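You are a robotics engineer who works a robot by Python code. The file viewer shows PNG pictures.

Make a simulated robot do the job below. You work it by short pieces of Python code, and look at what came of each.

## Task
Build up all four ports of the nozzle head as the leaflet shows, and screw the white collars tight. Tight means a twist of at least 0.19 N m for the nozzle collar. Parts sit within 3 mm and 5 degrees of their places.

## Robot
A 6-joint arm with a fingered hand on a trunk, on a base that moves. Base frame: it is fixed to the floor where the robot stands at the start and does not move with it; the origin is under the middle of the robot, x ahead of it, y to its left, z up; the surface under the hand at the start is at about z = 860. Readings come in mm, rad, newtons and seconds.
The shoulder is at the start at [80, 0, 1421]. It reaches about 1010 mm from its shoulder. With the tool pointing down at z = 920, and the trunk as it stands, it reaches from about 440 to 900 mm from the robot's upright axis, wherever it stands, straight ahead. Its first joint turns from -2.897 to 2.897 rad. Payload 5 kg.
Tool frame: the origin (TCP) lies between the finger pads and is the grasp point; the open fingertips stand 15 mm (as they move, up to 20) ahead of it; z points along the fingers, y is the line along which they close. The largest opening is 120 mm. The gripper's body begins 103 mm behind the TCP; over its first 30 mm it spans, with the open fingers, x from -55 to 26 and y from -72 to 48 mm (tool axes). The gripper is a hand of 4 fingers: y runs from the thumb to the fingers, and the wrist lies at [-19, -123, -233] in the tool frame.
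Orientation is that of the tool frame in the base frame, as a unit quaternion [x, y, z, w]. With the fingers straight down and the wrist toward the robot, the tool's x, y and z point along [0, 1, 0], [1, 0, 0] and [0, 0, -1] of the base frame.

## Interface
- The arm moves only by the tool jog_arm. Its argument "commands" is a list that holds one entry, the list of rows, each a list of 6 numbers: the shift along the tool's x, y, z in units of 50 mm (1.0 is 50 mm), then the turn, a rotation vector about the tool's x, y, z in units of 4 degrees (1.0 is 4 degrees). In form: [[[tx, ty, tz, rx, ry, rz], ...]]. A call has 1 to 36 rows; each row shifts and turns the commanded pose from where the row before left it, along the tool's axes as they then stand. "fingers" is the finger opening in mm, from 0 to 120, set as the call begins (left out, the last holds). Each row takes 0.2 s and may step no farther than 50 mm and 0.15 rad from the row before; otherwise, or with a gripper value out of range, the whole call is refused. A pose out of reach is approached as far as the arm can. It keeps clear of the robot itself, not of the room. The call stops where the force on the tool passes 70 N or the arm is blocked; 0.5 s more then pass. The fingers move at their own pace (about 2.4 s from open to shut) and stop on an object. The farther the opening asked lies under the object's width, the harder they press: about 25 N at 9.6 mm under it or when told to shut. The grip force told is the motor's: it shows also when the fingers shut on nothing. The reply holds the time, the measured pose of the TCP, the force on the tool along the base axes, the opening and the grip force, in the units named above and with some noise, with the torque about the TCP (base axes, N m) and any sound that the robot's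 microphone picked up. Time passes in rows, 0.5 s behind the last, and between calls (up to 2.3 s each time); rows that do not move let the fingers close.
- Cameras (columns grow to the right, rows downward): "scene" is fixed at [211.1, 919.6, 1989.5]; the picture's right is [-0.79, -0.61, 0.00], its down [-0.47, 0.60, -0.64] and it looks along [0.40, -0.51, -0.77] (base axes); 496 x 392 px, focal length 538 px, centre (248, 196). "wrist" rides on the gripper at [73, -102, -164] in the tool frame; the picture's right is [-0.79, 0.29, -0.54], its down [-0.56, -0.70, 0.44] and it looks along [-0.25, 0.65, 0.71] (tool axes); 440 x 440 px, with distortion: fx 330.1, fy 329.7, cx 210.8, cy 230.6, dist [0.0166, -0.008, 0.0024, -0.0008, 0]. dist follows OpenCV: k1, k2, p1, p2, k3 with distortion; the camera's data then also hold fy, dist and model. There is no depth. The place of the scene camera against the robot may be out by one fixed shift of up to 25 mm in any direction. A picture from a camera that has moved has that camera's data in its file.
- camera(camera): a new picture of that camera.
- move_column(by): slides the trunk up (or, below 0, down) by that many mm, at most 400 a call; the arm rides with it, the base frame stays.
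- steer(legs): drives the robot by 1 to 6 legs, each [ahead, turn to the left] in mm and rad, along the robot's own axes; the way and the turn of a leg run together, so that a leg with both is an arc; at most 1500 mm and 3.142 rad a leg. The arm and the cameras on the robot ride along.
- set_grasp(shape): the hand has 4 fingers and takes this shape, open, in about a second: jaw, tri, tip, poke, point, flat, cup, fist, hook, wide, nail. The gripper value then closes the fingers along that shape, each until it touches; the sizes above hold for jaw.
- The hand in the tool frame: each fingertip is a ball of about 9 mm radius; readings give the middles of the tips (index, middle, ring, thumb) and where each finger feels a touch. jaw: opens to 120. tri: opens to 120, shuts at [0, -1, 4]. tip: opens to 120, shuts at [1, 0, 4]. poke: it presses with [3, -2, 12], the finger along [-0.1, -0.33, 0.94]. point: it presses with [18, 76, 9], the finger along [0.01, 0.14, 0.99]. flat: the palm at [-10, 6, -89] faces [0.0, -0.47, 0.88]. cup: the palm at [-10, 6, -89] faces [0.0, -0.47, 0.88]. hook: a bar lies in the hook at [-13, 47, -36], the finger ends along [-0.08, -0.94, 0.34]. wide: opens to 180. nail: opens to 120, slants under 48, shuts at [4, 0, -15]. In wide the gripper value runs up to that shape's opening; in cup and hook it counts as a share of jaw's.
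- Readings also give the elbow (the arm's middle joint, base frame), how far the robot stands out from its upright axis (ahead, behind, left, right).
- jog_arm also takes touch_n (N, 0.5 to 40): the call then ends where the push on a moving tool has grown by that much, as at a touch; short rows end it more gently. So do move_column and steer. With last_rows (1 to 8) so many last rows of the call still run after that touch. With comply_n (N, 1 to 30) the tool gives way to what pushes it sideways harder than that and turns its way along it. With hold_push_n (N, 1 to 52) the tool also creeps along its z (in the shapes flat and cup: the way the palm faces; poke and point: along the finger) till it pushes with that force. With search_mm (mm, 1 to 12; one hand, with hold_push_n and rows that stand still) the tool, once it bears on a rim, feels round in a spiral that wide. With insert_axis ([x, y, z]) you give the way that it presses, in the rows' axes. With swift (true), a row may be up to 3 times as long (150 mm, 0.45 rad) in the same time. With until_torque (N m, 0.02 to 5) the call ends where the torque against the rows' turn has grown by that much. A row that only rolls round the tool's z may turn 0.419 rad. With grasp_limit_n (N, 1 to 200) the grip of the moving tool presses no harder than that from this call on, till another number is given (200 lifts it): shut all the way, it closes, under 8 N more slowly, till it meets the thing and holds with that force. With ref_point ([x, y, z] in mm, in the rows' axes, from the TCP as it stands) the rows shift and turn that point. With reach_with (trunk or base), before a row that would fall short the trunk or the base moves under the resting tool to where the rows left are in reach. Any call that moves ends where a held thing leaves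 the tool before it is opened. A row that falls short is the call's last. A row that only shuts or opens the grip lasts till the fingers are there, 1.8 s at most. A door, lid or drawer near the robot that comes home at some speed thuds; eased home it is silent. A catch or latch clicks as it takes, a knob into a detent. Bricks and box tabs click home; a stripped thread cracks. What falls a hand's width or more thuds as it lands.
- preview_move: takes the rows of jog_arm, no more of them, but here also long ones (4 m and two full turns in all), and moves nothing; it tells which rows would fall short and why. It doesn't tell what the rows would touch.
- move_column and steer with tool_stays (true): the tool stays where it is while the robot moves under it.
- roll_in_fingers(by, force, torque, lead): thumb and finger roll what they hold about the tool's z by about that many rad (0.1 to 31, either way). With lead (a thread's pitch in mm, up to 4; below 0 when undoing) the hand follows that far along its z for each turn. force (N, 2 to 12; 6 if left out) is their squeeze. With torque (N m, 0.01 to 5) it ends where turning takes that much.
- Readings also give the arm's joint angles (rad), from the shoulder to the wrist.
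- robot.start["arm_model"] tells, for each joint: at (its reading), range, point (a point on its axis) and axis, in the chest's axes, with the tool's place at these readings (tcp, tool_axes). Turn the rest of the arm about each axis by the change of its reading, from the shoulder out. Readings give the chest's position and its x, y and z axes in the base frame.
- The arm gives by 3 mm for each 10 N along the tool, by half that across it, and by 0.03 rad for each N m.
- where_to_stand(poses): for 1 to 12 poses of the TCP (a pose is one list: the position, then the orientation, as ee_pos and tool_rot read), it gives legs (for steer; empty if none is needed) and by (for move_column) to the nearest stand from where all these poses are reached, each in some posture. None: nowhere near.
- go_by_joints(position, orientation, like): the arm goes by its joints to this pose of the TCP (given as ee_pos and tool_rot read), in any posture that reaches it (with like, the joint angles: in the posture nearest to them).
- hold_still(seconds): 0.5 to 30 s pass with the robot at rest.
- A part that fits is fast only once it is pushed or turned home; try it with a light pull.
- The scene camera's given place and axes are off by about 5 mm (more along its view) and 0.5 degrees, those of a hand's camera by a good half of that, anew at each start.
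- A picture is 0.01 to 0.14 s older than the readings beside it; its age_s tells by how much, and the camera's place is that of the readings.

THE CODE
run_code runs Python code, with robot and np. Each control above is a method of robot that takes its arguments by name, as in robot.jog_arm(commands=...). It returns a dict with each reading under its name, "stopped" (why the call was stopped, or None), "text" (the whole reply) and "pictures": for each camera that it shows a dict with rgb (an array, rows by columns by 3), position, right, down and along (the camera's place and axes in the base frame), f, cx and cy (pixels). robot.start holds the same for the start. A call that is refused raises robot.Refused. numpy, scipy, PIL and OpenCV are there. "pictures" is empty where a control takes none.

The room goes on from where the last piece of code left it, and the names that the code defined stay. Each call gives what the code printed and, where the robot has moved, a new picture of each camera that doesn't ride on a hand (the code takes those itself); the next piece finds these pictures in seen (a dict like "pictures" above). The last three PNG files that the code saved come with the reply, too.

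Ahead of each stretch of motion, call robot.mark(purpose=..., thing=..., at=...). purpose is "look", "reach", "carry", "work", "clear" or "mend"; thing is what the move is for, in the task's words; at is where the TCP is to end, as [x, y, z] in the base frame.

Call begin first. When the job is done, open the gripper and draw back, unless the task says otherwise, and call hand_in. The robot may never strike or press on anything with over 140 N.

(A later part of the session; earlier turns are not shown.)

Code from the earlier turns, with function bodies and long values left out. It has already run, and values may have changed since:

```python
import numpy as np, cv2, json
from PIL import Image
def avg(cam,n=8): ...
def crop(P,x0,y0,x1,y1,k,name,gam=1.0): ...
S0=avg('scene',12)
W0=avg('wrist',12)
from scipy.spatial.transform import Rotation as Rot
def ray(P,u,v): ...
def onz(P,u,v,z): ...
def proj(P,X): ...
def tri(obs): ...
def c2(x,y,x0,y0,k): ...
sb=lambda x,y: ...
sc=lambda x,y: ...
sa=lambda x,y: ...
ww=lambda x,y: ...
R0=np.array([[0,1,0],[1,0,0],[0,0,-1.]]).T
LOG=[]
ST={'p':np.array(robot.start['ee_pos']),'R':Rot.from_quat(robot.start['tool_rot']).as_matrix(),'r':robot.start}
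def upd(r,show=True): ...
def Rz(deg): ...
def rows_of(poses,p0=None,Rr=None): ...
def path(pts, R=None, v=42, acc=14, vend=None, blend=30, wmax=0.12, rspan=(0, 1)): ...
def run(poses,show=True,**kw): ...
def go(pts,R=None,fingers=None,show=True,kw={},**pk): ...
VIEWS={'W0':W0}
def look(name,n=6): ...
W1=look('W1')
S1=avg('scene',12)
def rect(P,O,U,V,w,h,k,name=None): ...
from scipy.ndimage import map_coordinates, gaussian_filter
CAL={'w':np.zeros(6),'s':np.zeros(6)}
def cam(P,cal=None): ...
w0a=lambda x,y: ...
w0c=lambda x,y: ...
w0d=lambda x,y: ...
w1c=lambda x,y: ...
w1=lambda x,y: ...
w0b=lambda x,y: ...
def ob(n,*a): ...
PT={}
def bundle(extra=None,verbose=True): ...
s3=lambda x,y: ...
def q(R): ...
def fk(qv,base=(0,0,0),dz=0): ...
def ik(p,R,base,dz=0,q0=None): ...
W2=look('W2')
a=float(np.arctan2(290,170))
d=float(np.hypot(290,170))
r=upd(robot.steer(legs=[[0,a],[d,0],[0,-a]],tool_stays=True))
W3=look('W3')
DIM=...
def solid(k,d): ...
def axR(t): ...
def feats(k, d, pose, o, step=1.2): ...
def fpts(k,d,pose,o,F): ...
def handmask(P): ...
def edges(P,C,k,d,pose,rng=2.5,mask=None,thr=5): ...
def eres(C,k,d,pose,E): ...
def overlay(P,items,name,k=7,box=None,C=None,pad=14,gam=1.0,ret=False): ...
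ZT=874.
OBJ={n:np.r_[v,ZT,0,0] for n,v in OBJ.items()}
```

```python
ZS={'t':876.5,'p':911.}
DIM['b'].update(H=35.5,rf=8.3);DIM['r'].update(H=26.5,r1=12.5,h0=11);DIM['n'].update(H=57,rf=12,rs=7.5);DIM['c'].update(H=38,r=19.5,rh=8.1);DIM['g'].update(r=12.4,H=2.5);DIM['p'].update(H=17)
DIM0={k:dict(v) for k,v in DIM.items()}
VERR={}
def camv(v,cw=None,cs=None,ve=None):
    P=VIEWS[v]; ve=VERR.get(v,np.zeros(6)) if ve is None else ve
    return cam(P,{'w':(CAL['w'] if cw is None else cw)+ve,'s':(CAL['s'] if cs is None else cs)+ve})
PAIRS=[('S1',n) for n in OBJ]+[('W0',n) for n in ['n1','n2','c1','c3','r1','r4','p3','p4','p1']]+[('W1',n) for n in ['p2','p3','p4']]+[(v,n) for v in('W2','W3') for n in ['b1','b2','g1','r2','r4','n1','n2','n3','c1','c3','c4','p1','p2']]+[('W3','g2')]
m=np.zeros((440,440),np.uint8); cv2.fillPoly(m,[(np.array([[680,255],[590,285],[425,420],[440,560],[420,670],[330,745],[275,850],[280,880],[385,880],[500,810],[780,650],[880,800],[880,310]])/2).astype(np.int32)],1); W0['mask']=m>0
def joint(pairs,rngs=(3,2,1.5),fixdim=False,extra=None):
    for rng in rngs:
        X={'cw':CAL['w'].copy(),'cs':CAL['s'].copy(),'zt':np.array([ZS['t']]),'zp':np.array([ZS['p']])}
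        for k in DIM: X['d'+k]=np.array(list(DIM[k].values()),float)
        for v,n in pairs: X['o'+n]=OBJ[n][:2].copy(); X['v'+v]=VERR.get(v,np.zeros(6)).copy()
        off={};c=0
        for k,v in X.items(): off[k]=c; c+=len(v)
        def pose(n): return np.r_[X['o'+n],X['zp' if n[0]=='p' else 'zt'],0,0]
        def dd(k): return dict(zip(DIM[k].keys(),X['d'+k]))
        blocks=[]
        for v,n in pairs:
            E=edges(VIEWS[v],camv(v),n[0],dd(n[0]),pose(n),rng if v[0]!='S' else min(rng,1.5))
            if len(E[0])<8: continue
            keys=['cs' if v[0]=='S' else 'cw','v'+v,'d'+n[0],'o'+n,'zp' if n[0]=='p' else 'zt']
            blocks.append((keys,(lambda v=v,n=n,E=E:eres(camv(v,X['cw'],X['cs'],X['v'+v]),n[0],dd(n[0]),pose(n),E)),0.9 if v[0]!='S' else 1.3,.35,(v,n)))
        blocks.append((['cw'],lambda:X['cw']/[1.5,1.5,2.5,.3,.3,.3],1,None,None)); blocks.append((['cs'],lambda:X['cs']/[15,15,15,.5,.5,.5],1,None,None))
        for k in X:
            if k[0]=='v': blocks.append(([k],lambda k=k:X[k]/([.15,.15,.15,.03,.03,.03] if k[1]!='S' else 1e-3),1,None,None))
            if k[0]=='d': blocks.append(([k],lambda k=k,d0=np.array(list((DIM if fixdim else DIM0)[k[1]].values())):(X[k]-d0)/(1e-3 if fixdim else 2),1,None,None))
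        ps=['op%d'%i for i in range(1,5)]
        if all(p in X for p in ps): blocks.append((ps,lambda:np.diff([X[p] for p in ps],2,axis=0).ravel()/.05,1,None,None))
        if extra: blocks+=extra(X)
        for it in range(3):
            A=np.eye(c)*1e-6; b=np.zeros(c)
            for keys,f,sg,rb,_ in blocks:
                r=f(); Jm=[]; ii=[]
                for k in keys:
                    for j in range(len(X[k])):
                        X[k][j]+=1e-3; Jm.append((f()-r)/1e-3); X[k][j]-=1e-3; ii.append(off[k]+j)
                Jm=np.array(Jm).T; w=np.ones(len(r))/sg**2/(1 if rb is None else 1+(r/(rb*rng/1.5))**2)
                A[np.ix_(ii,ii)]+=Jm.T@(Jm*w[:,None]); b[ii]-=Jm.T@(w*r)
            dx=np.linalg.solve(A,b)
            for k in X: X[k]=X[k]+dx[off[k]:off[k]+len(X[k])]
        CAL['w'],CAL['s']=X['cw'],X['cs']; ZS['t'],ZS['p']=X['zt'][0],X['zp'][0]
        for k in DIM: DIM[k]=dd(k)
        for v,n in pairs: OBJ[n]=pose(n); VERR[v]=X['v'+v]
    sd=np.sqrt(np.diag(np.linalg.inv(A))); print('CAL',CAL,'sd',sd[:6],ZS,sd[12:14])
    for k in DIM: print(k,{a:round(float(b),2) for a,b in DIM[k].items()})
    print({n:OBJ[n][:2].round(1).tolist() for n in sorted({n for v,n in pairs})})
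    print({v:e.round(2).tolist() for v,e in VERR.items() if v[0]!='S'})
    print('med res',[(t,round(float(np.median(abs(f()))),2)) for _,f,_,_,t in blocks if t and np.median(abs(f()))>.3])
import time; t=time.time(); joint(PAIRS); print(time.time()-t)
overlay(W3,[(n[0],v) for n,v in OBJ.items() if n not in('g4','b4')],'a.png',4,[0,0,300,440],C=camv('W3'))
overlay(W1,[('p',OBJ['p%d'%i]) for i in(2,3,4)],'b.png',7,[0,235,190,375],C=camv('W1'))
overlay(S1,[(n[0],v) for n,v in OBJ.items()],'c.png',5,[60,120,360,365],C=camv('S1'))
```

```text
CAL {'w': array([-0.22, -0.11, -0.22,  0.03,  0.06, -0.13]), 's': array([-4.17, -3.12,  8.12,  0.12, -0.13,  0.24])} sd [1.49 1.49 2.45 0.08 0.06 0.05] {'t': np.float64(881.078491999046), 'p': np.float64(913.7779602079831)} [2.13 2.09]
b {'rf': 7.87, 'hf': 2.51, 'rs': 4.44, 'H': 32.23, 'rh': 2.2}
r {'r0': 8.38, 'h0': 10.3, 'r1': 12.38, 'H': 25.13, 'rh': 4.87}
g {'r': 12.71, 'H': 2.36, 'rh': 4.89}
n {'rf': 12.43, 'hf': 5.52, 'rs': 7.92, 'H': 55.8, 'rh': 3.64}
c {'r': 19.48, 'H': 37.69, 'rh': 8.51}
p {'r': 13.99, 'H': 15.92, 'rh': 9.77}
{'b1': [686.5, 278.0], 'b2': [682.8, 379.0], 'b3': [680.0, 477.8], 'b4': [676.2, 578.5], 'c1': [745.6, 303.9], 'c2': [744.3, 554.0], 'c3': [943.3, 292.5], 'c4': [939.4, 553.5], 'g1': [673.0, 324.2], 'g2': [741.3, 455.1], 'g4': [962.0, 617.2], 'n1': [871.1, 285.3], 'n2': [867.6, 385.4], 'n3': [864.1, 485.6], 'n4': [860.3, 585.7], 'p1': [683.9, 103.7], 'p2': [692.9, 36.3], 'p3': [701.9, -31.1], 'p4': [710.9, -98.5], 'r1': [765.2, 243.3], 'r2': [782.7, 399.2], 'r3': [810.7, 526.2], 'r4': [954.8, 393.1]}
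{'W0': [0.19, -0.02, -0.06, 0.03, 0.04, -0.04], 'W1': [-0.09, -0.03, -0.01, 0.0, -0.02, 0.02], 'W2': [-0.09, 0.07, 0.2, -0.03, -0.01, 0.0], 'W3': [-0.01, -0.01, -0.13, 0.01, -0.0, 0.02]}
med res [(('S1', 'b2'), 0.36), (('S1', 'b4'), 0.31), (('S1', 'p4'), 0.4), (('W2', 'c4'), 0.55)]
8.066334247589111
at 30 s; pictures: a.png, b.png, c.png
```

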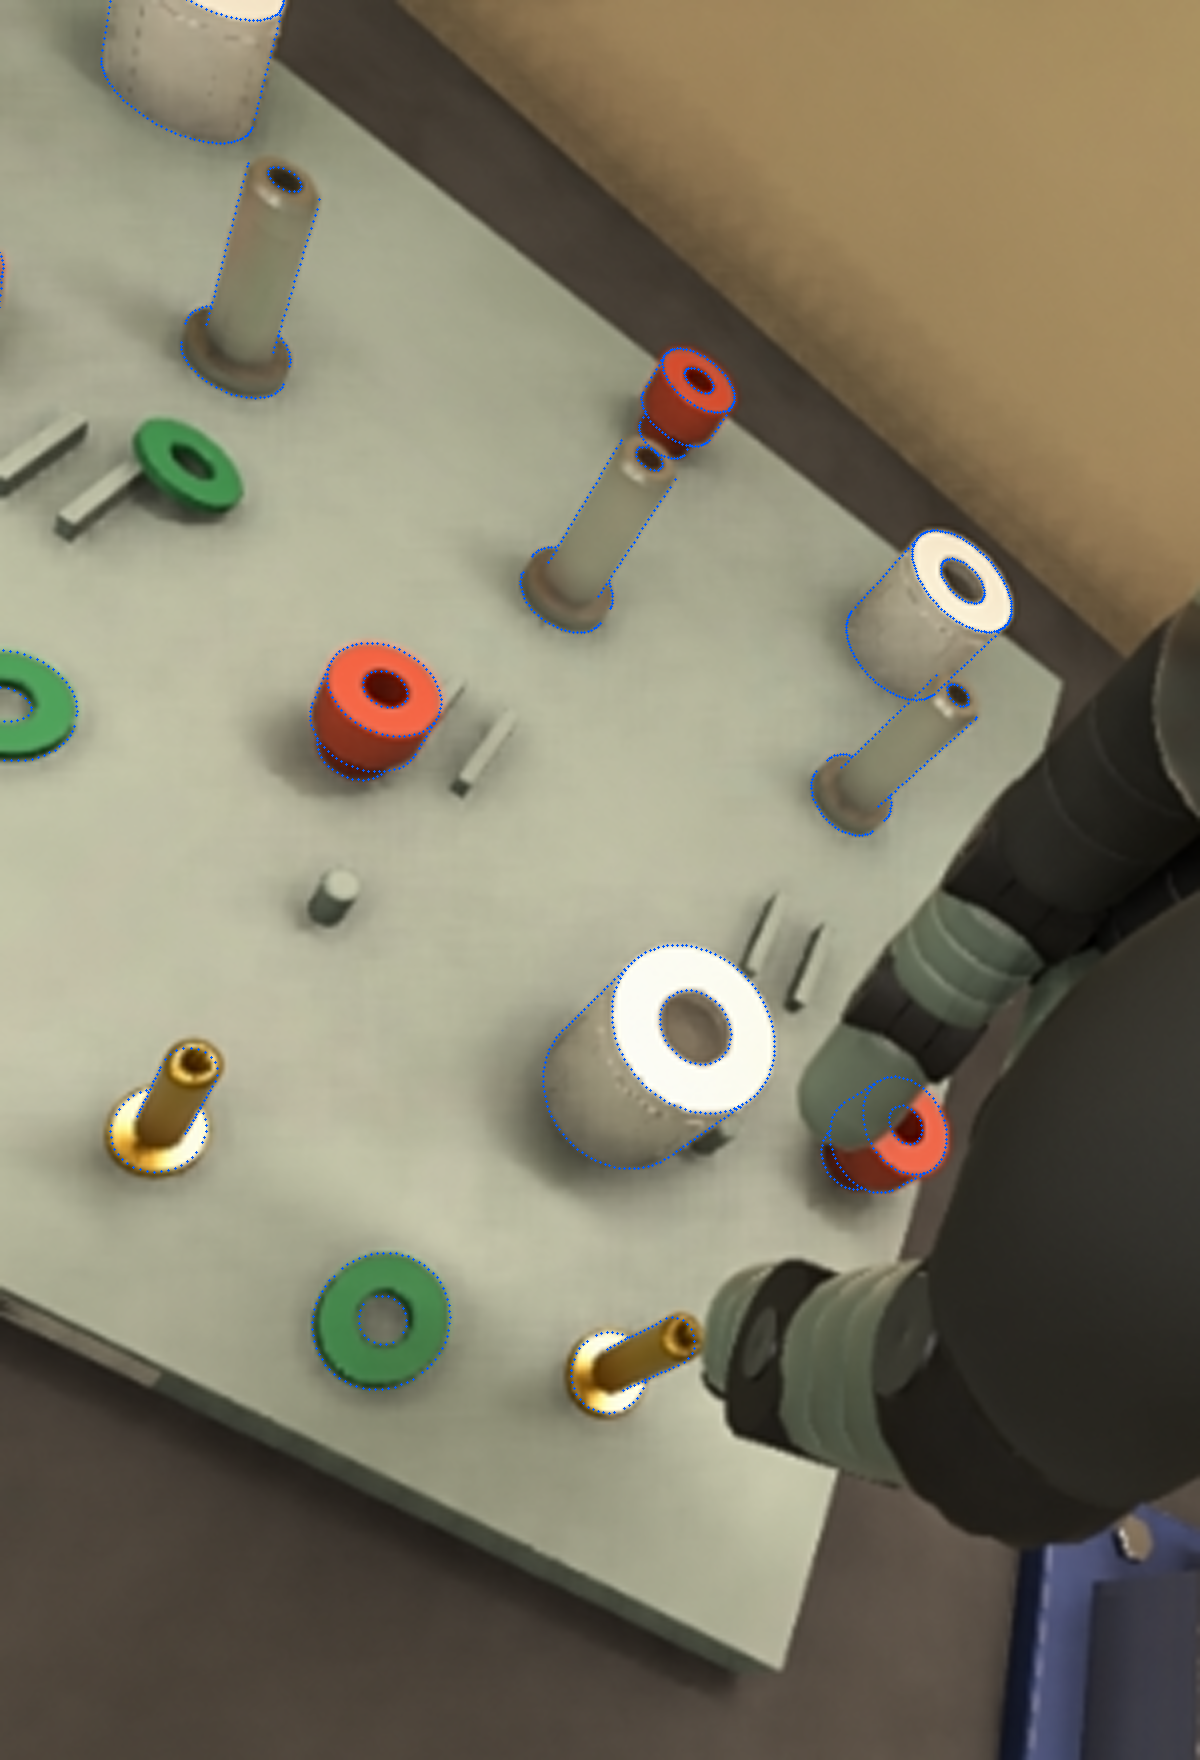

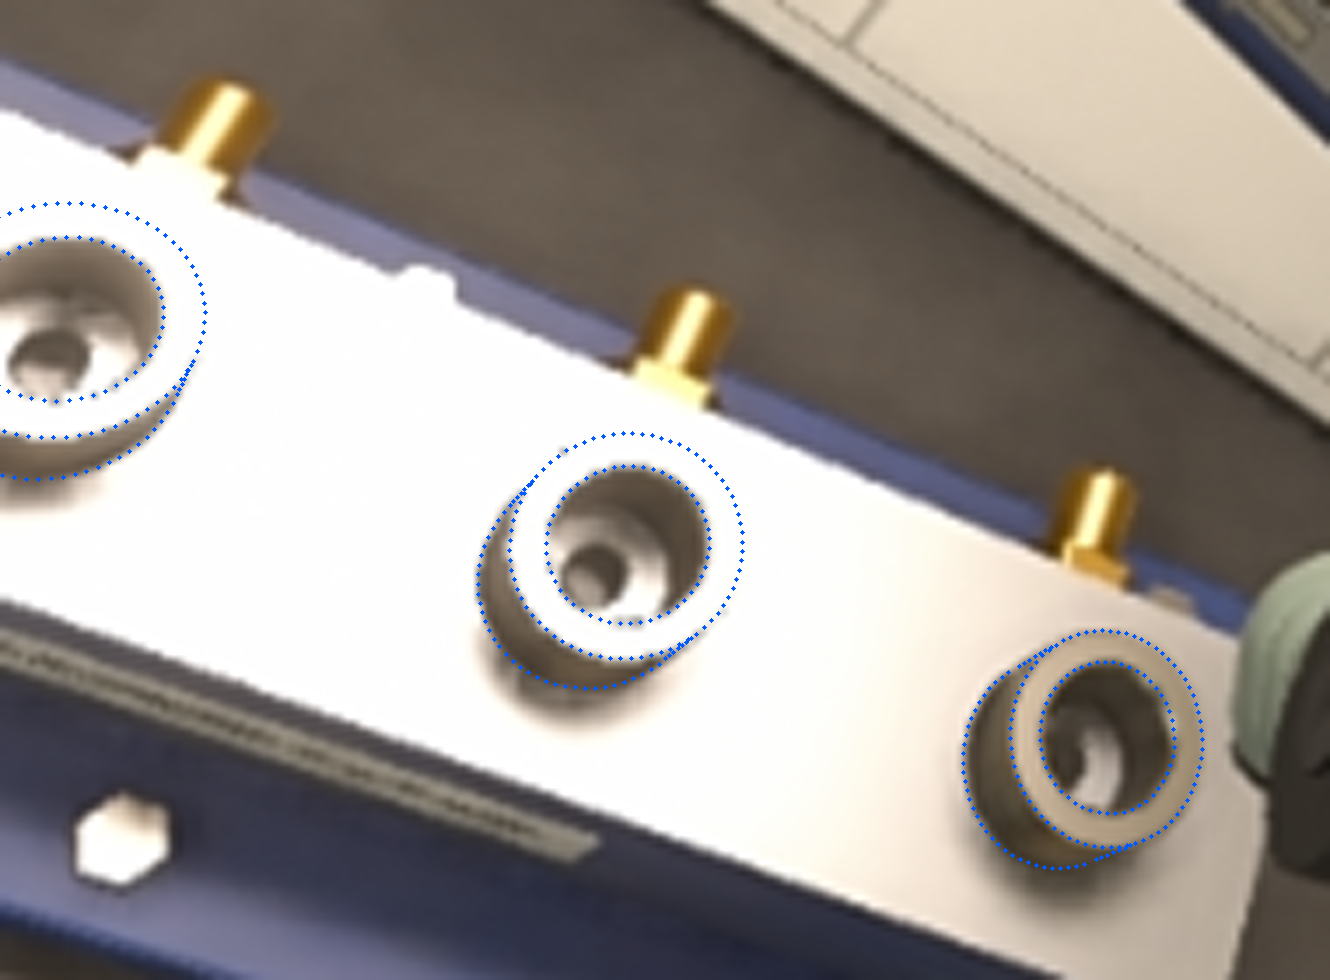

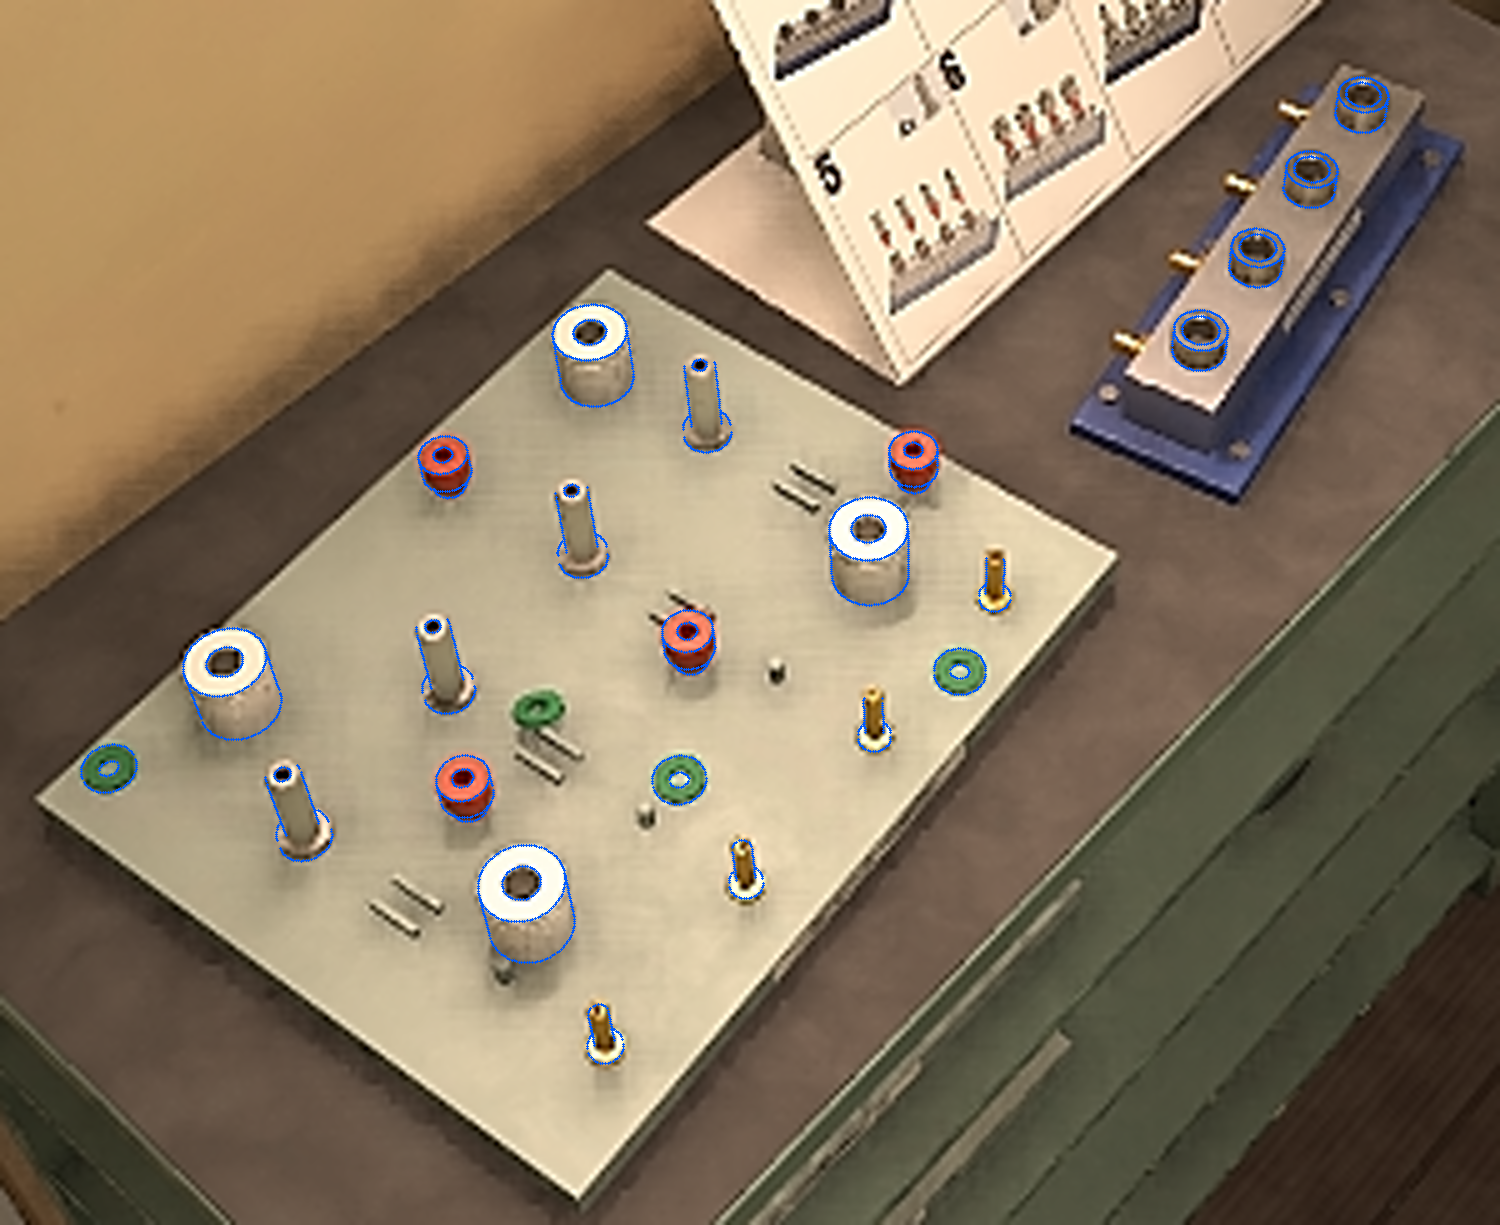

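```python
S3=avg('scene',12); VIEWS['S3']=S3
MC=Rot.from_matrix([VIEWS[n]['tR'].T@np.c_[VIEWS[n]['right'],VIEWS[n]['down'],VIEWS[n]['along']] for n in ['W0','W1','W2','W3']]).mean().as_matrix()
PC=np.array([73.4,-101.6,-163.6])
def toolpose(P):
    M=Rot.from_matrix(np.c_[P['right'],P['down'],P['along']]).as_matrix(); R=M@MC.T; return P['position']-R@PC,R
for n in ['W0','W1','W2','W3']:
    p,R=toolpose(VIEWS[n]); print(n,p,np.degrees(Rot.from_matrix(R@R0.T).as_rotvec()))
def sphere_pts(C,c,r,n=60):
    d=c-C['position']; L=np.linalg.norm(d); d/=L; a=np.cross(d,[0,0,1.]); a/=np.linalg.norm(a); b=np.cross(d,a); t=np.arange(n)*2*np.pi/n
    return proj(C,c-d*r*r/L+r*np.sqrt(1-r*r/L/L)*(np.cos(t)[:,None]*a+np.sin(t)[:,None]*b))
def drawpts(P,U,k,name=None,pad=12,box=None,gam=1.):
    H,Wd=P['rgb'].shape[:2]
    if box is None: box=[max(0,int(U[:,0].min())-pad),max(0,int(U[:,1].min())-pad),min(Wd,int(U[:,0].max())+pad),min(H,int(U[:,1].max())+pad)]
    x0,y0,x1,y1=box; a=cv2.resize(P['rgb'][y0:y1,x0:x1].astype(np.float32),None,fx=k,fy=k,interpolation=cv2.INTER_CUBIC); a=np.ascontiguousarray((255*(np.clip(a,0,255)/255)**gam).astype(np.uint8))
    for u,v in U: cv2.circle(a,(int(round((u-x0+.5)*k-.5)),int(round((v-y0+.5)*k-.5))),1 if k<6 else 2,(0,90,255),-1)
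    if name: Image.fromarray(a).save(name)
    return a
def hcat(ims,name):
    h=max(i.shape[0] for i in ims); Image.fromarray(np.concatenate([np.pad(i,((0,h-i.shape[0]),(0,4),(0,0))) for i in ims],1)).save(name)
def tipsU(C,Pw,tips):
    p,R=toolpose(Pw); return np.concatenate([sphere_pts(C,p+R@np.array(t),9,40) for t in tips])
t24=[[1,20.5,4.5],[-.3,-21,3]]; t30=[[1,23,4.3],[-.3,-23.5,3]]; tj=[[8,69,4],[-14,69,5],[0,-70,2]]
print([l['fingertips'] for l in LOG])
hcat([drawpts(W3,tipsU(camv('W3'),W3,t24),8),drawpts(W0,tipsU(camv('W0'),W0,tj[:2]),8)],'a.png')
hcat([drawpts(S3,tipsU(cam(S3),W3,t24),18,pad=8),drawpts(S1,tipsU(cam(S1),W1,t30),18,pad=8)],'b.png')
drawpts(S0,tipsU(cam(S0),W0,tj),16,'c.png',pad=8);
```

```text
W0 [ 696.36  160.85 1124.96] [ 0.   -0.04 -0.03]
W1 [ 695.73  -75.75 1060.08] [-0.03 -0.08  0.08]
W2 [687.02 278.67 985.71] [-0.2  -0.03  0.02]
W3 [687.26 287.89 985.57] [0.07 0.31 0.9 ]
[[[0.6, 64.4, 4.3], [-11.4, -3.4, -50.3], [-33.0, -7.7, -62.7], [-0.6, -70.5, 2.3]], [[2.0, 20.1, 3.9], [-10.6, -4.8, -56.1], [-32.7, -7.7, -66.6], [-0.5, -22.5, 3.3]], [[0.9, 21.2, 5.5], [-12.2, -3.7, -55.9], [-33.1, -8.2, -65.0], [-0.4, -21.6, 2.8]], [[0.9, 21.2, 5.5], [-12.2, -3.7, -55.9], [-33.1, -8.2, -65.0], [-0.4, -21.6, 2.8]]]
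at 30 s; pictures: a.png, b.png, c.png
```

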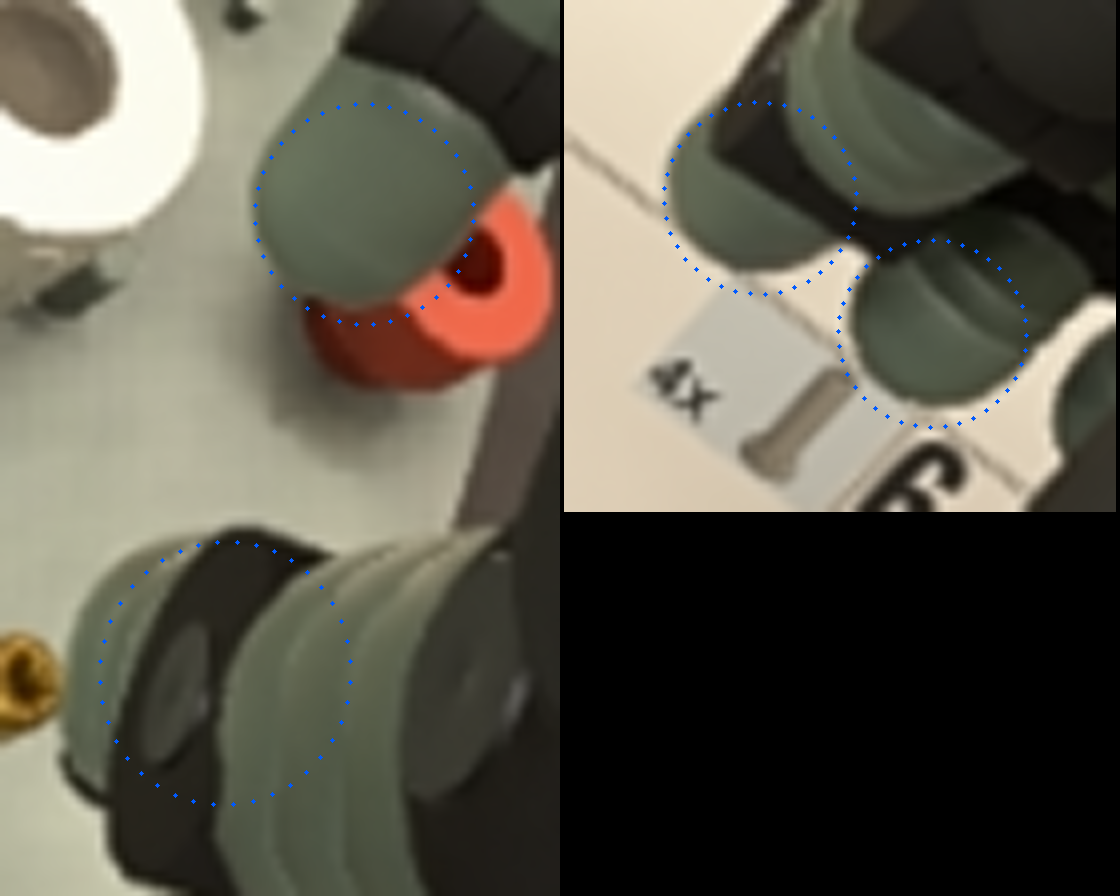

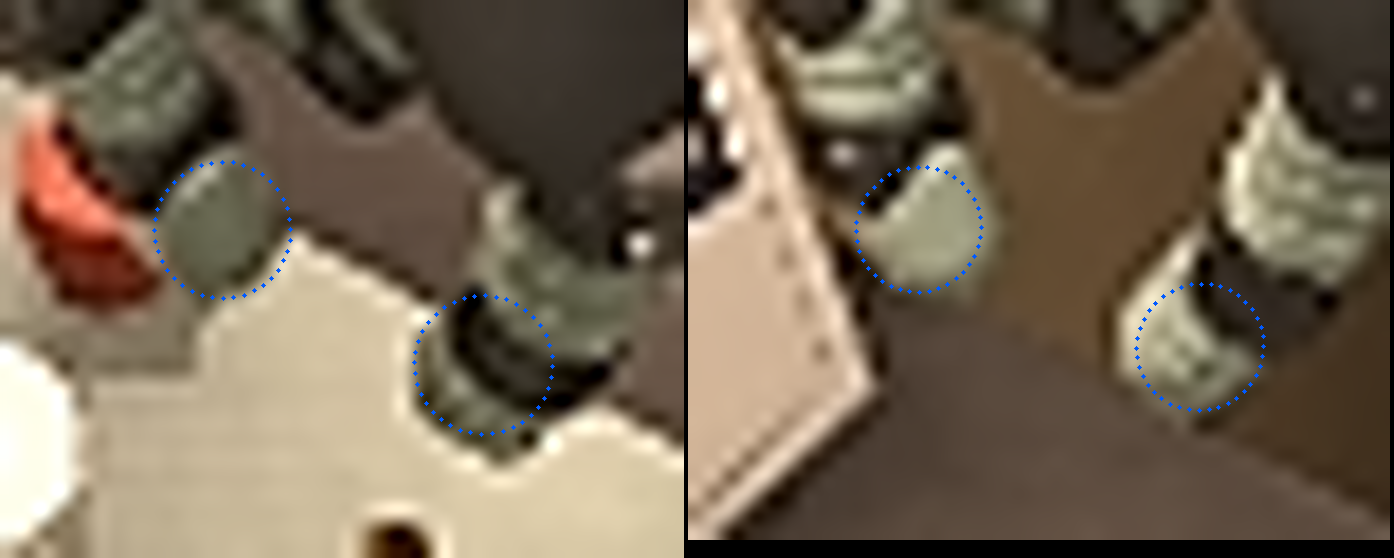

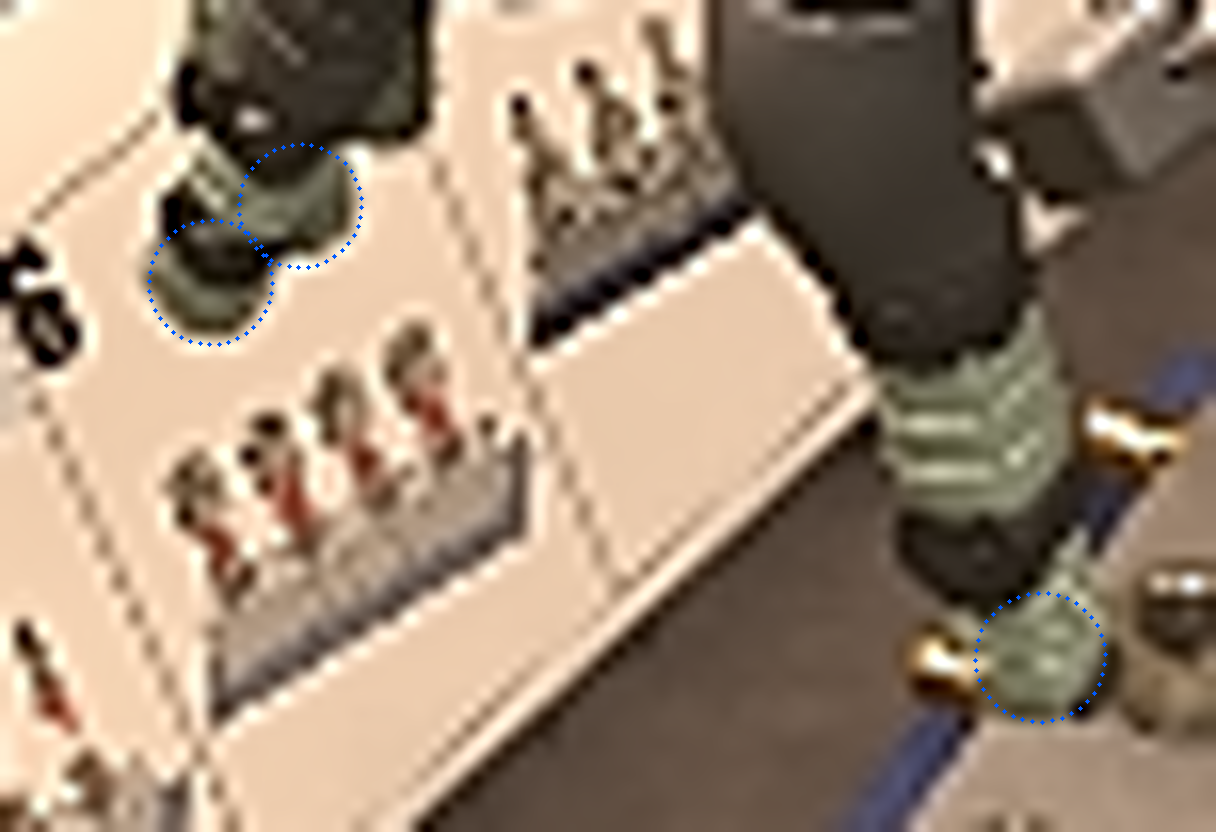

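```python
DIM['b'].update(rf=8.6,H=33.3,rs=4.5)
robot.mark(purpose='reach',thing='brass stem 1',at=[686.5,276.7,912])
r=go([[686.5,276.7,945],[686.5,276.7,912]],R0,v=25,acc=8); print(r['fingertips'])
W4=look('W4'); print(toolpose(W4)[0])
hcat([overlay(W4,[('b',OBJ['b1'])],None,8,[150,240,260,380],ret=True),drawpts(W4,tipsU(cam(W4),W4,t24),8,box=[150,240,260,380])],'a.png')
overlay(W4,[(n[0],v) for n,v in OBJ.items() if n not in('g4','b4')],'b.png',3,[0,0,440,440])
```

```text
t 31.7 p [687.2, 277.6, 912.6] rv [ 0.16 -0.16 -0.16] F [0.8, 0.1, -0.5] M [0.02, -0.01, 0.01] w 23.8 g 0.1 stop: None
    joints allow a turn about the tool's z of: [1.396, -1.396]
    cmd-meas [-0.7 -0.9 -0.6] [-0.16  0.16  0.16]
[[0.9, 21.2, 5.5], [-12.2, -3.7, -55.9], [-33.1, -8.2, -65.0], [-0.4, -21.6, 2.8]]
[687.13 277.26 911.65]
at 32 s; pictures: scene, a.png, b.png
```

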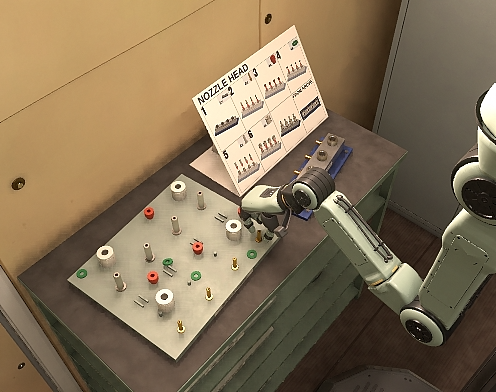

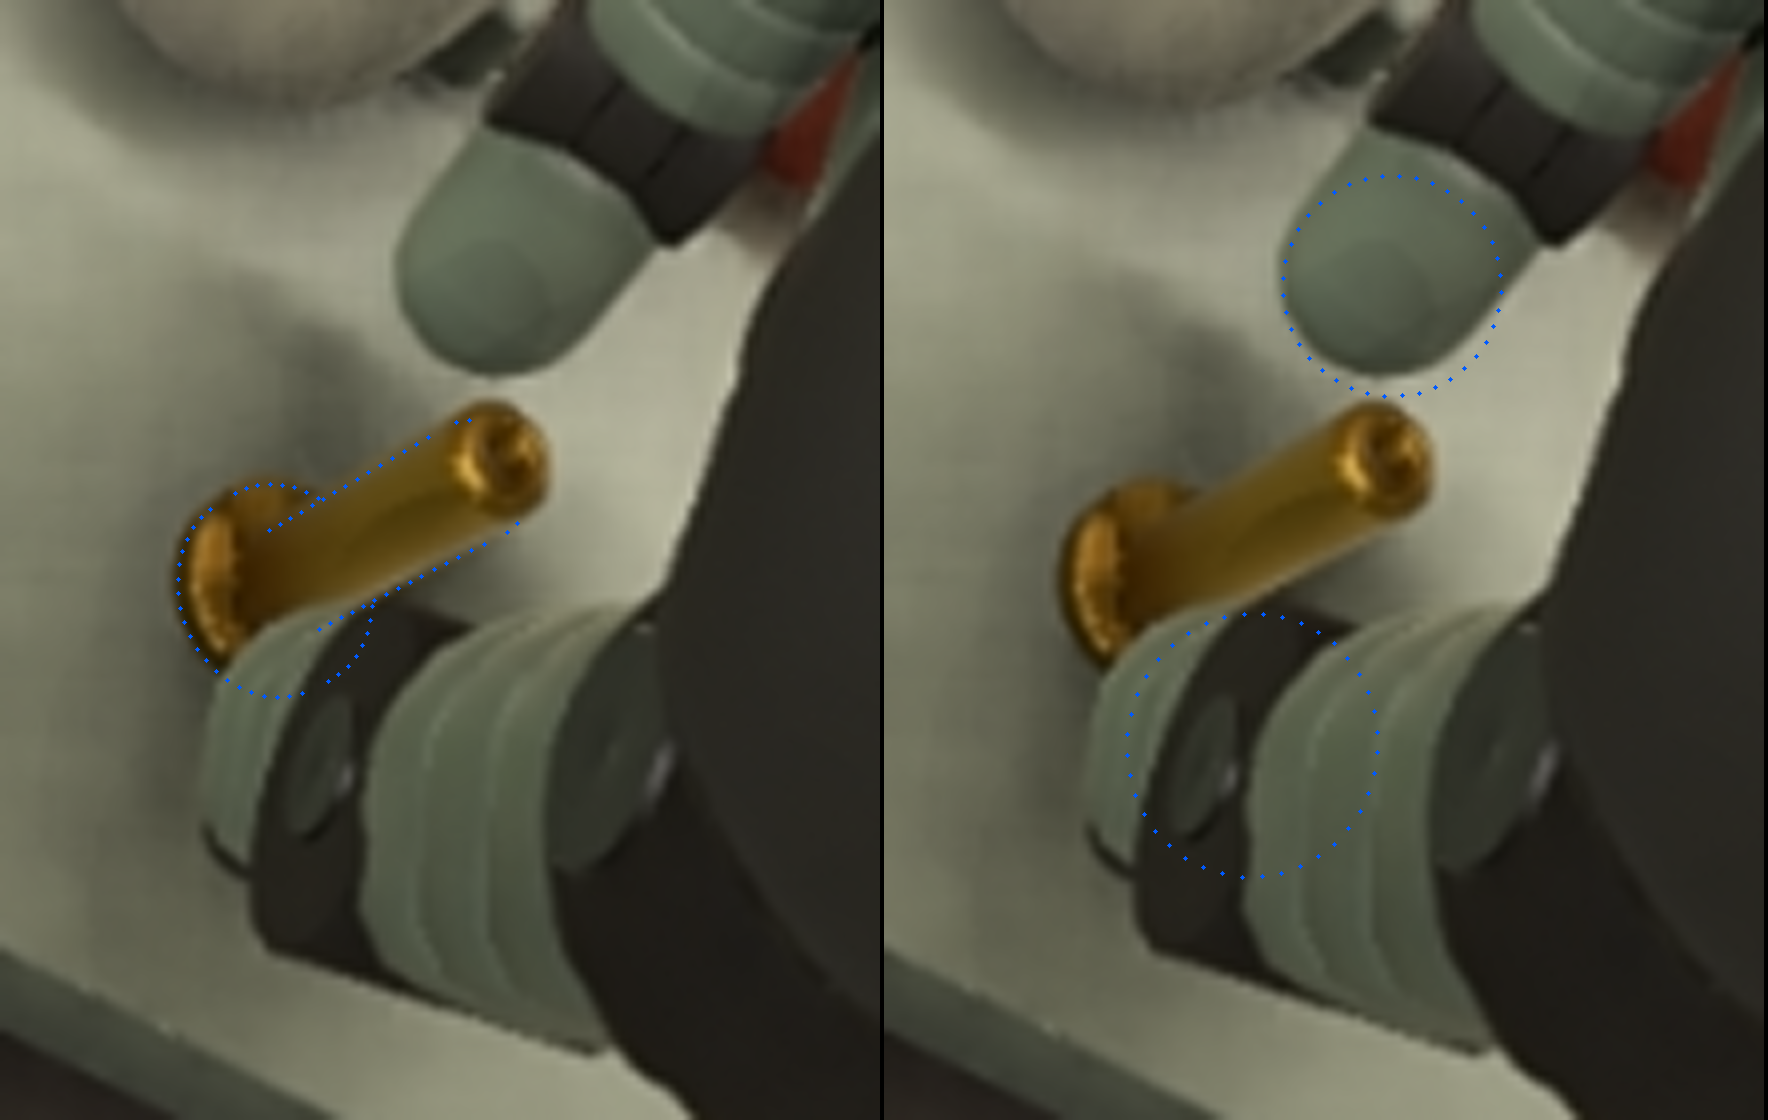

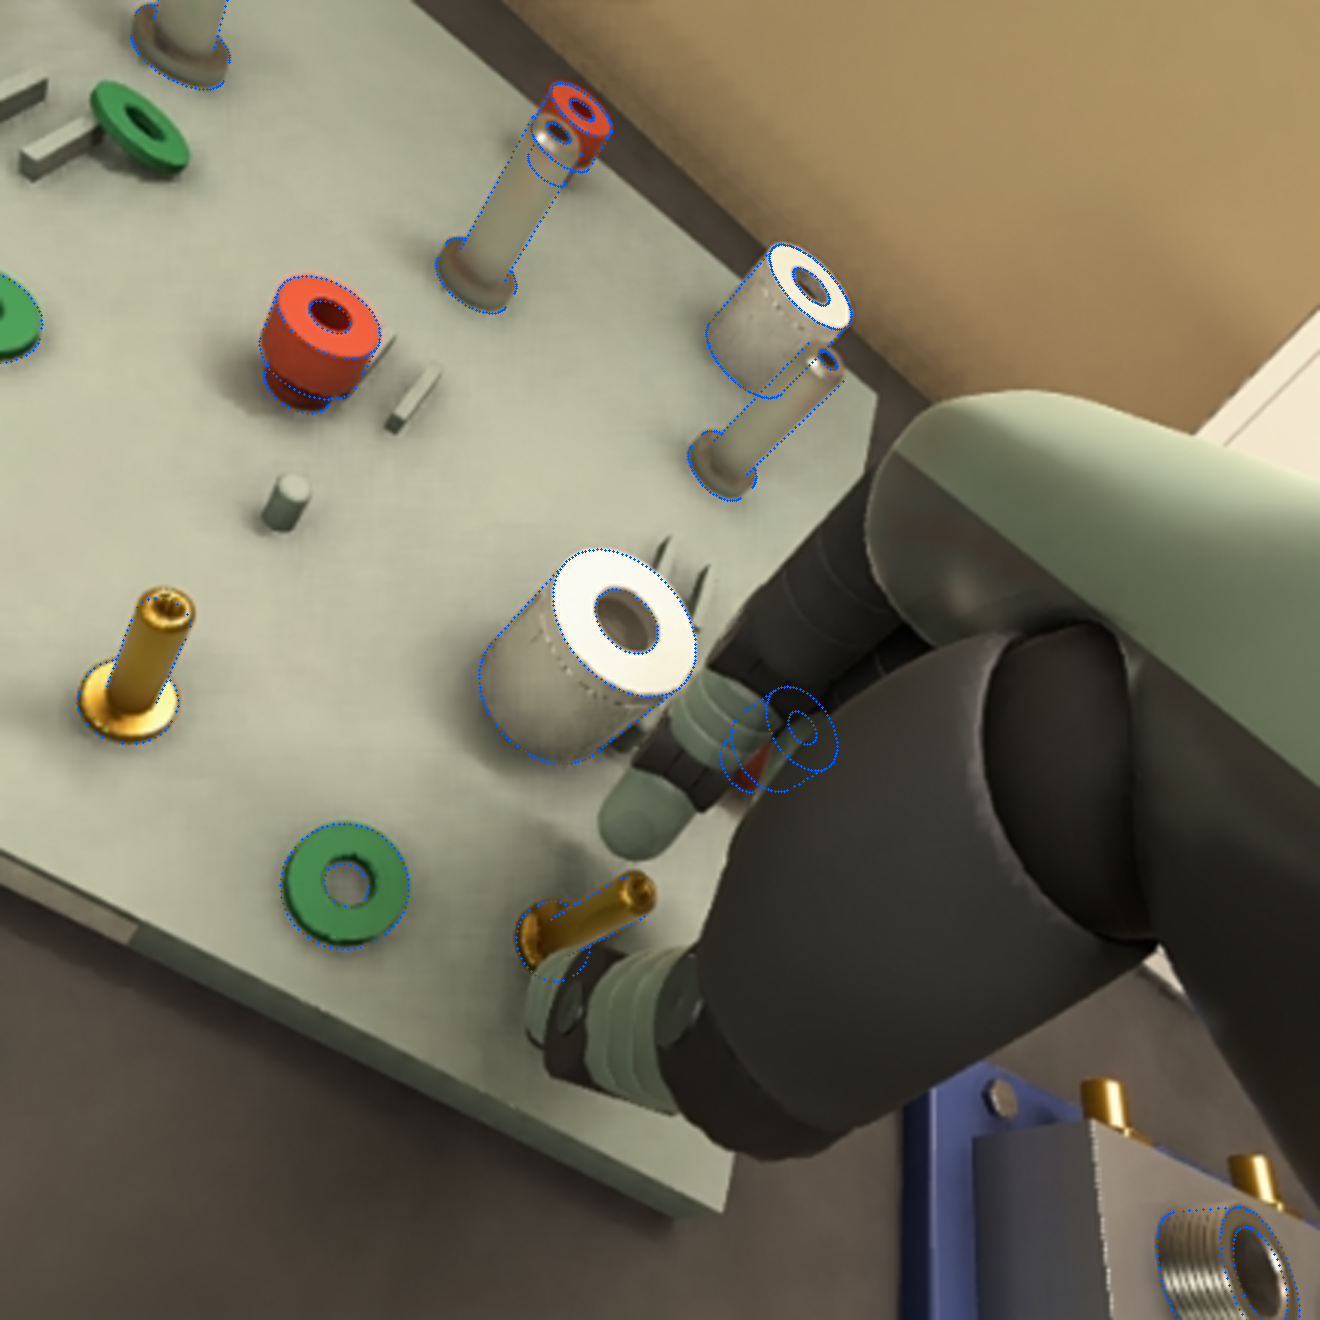

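```python
def stay(n=1): return [(ST['cp'].copy(),ST['cR'].copy())]*n
r=run(stay(1),fingers=0,grasp_limit_n=10); print(r['text'])
W5=look('W5'); print(toolpose(W5)[0])
DIM['b'].update(rf=9.2,hf=2.5)
hcat([overlay(W4,[('b',OBJ['b1'])],None,8,[150,240,260,380],ret=True),overlay(W5,[('b',OBJ['b1'])],None,8,[150,240,260,380],ret=True)],'a.png')
```

```text
t 33.0 p [687.2, 277.7, 912.6] rv [ 0.16 -0.16 -0.32] F [0.7, -0.5, -0.3] M [0.02, -0.01, 0.0] w 4.1 g 9.1 stop: None
    mean force: [0.25, -0.1, 0.04] | touch: [[0.9, 1.0, 5.9], -, -, [-0.4, -7.0, 2.4]] | joints allow a turn about the tool's z of: [1.396, -1.396]
    cmd-meas [-0.7 -1.  -0.6] [-0.16  0.16  0.32]
clock: 33.0
ee_pos: [687.2, 277.7, 912.6]
tool_rot: [0.709, 0.705, 0.002, 0.0]
contact_force: [0.7, -0.5, -0.3]
mean force: [0.25, -0.1, 0.04]
moment: [0.02, -0.01, 0.0]
width: 4.1
gripper_force: 9.1
shape: tip
fingertips: [[2.7, 8.3, 4.5], [-12.0, -5.3, -58.5], [-33.0, -8.3, -68.1], [0.0, -15.6, 3.4]]
touch: [[0.9, 1.0, 5.9], -, -, [-0.4, -7.0, 2.4]]
joint angles: [0.11, -0.094, 0.0, 2.178, 0.059, -1.438, -0.082]
elbow: [251.1, 285.9, 1013.9]
joints allow a turn about the tool's z of: [1.396, -1.396]
trunk travel left (down, up): [-700.0, 140.0]
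robot x, y, heading: [170.0, 286.3, 0.017]
stands out: [568.0, 296.0, 338.0, 338.0]
chest position: [168.8, 286.5, 1420.5]
chest axes: [[0.9999, 0.0147, -0.0001], [-0.0147, 0.9999, 0.0], [0.0001, 0.0, 1.0]]
[687.09 277.42 911.7 ]
at 33 s; pictures: scene, a.png
```

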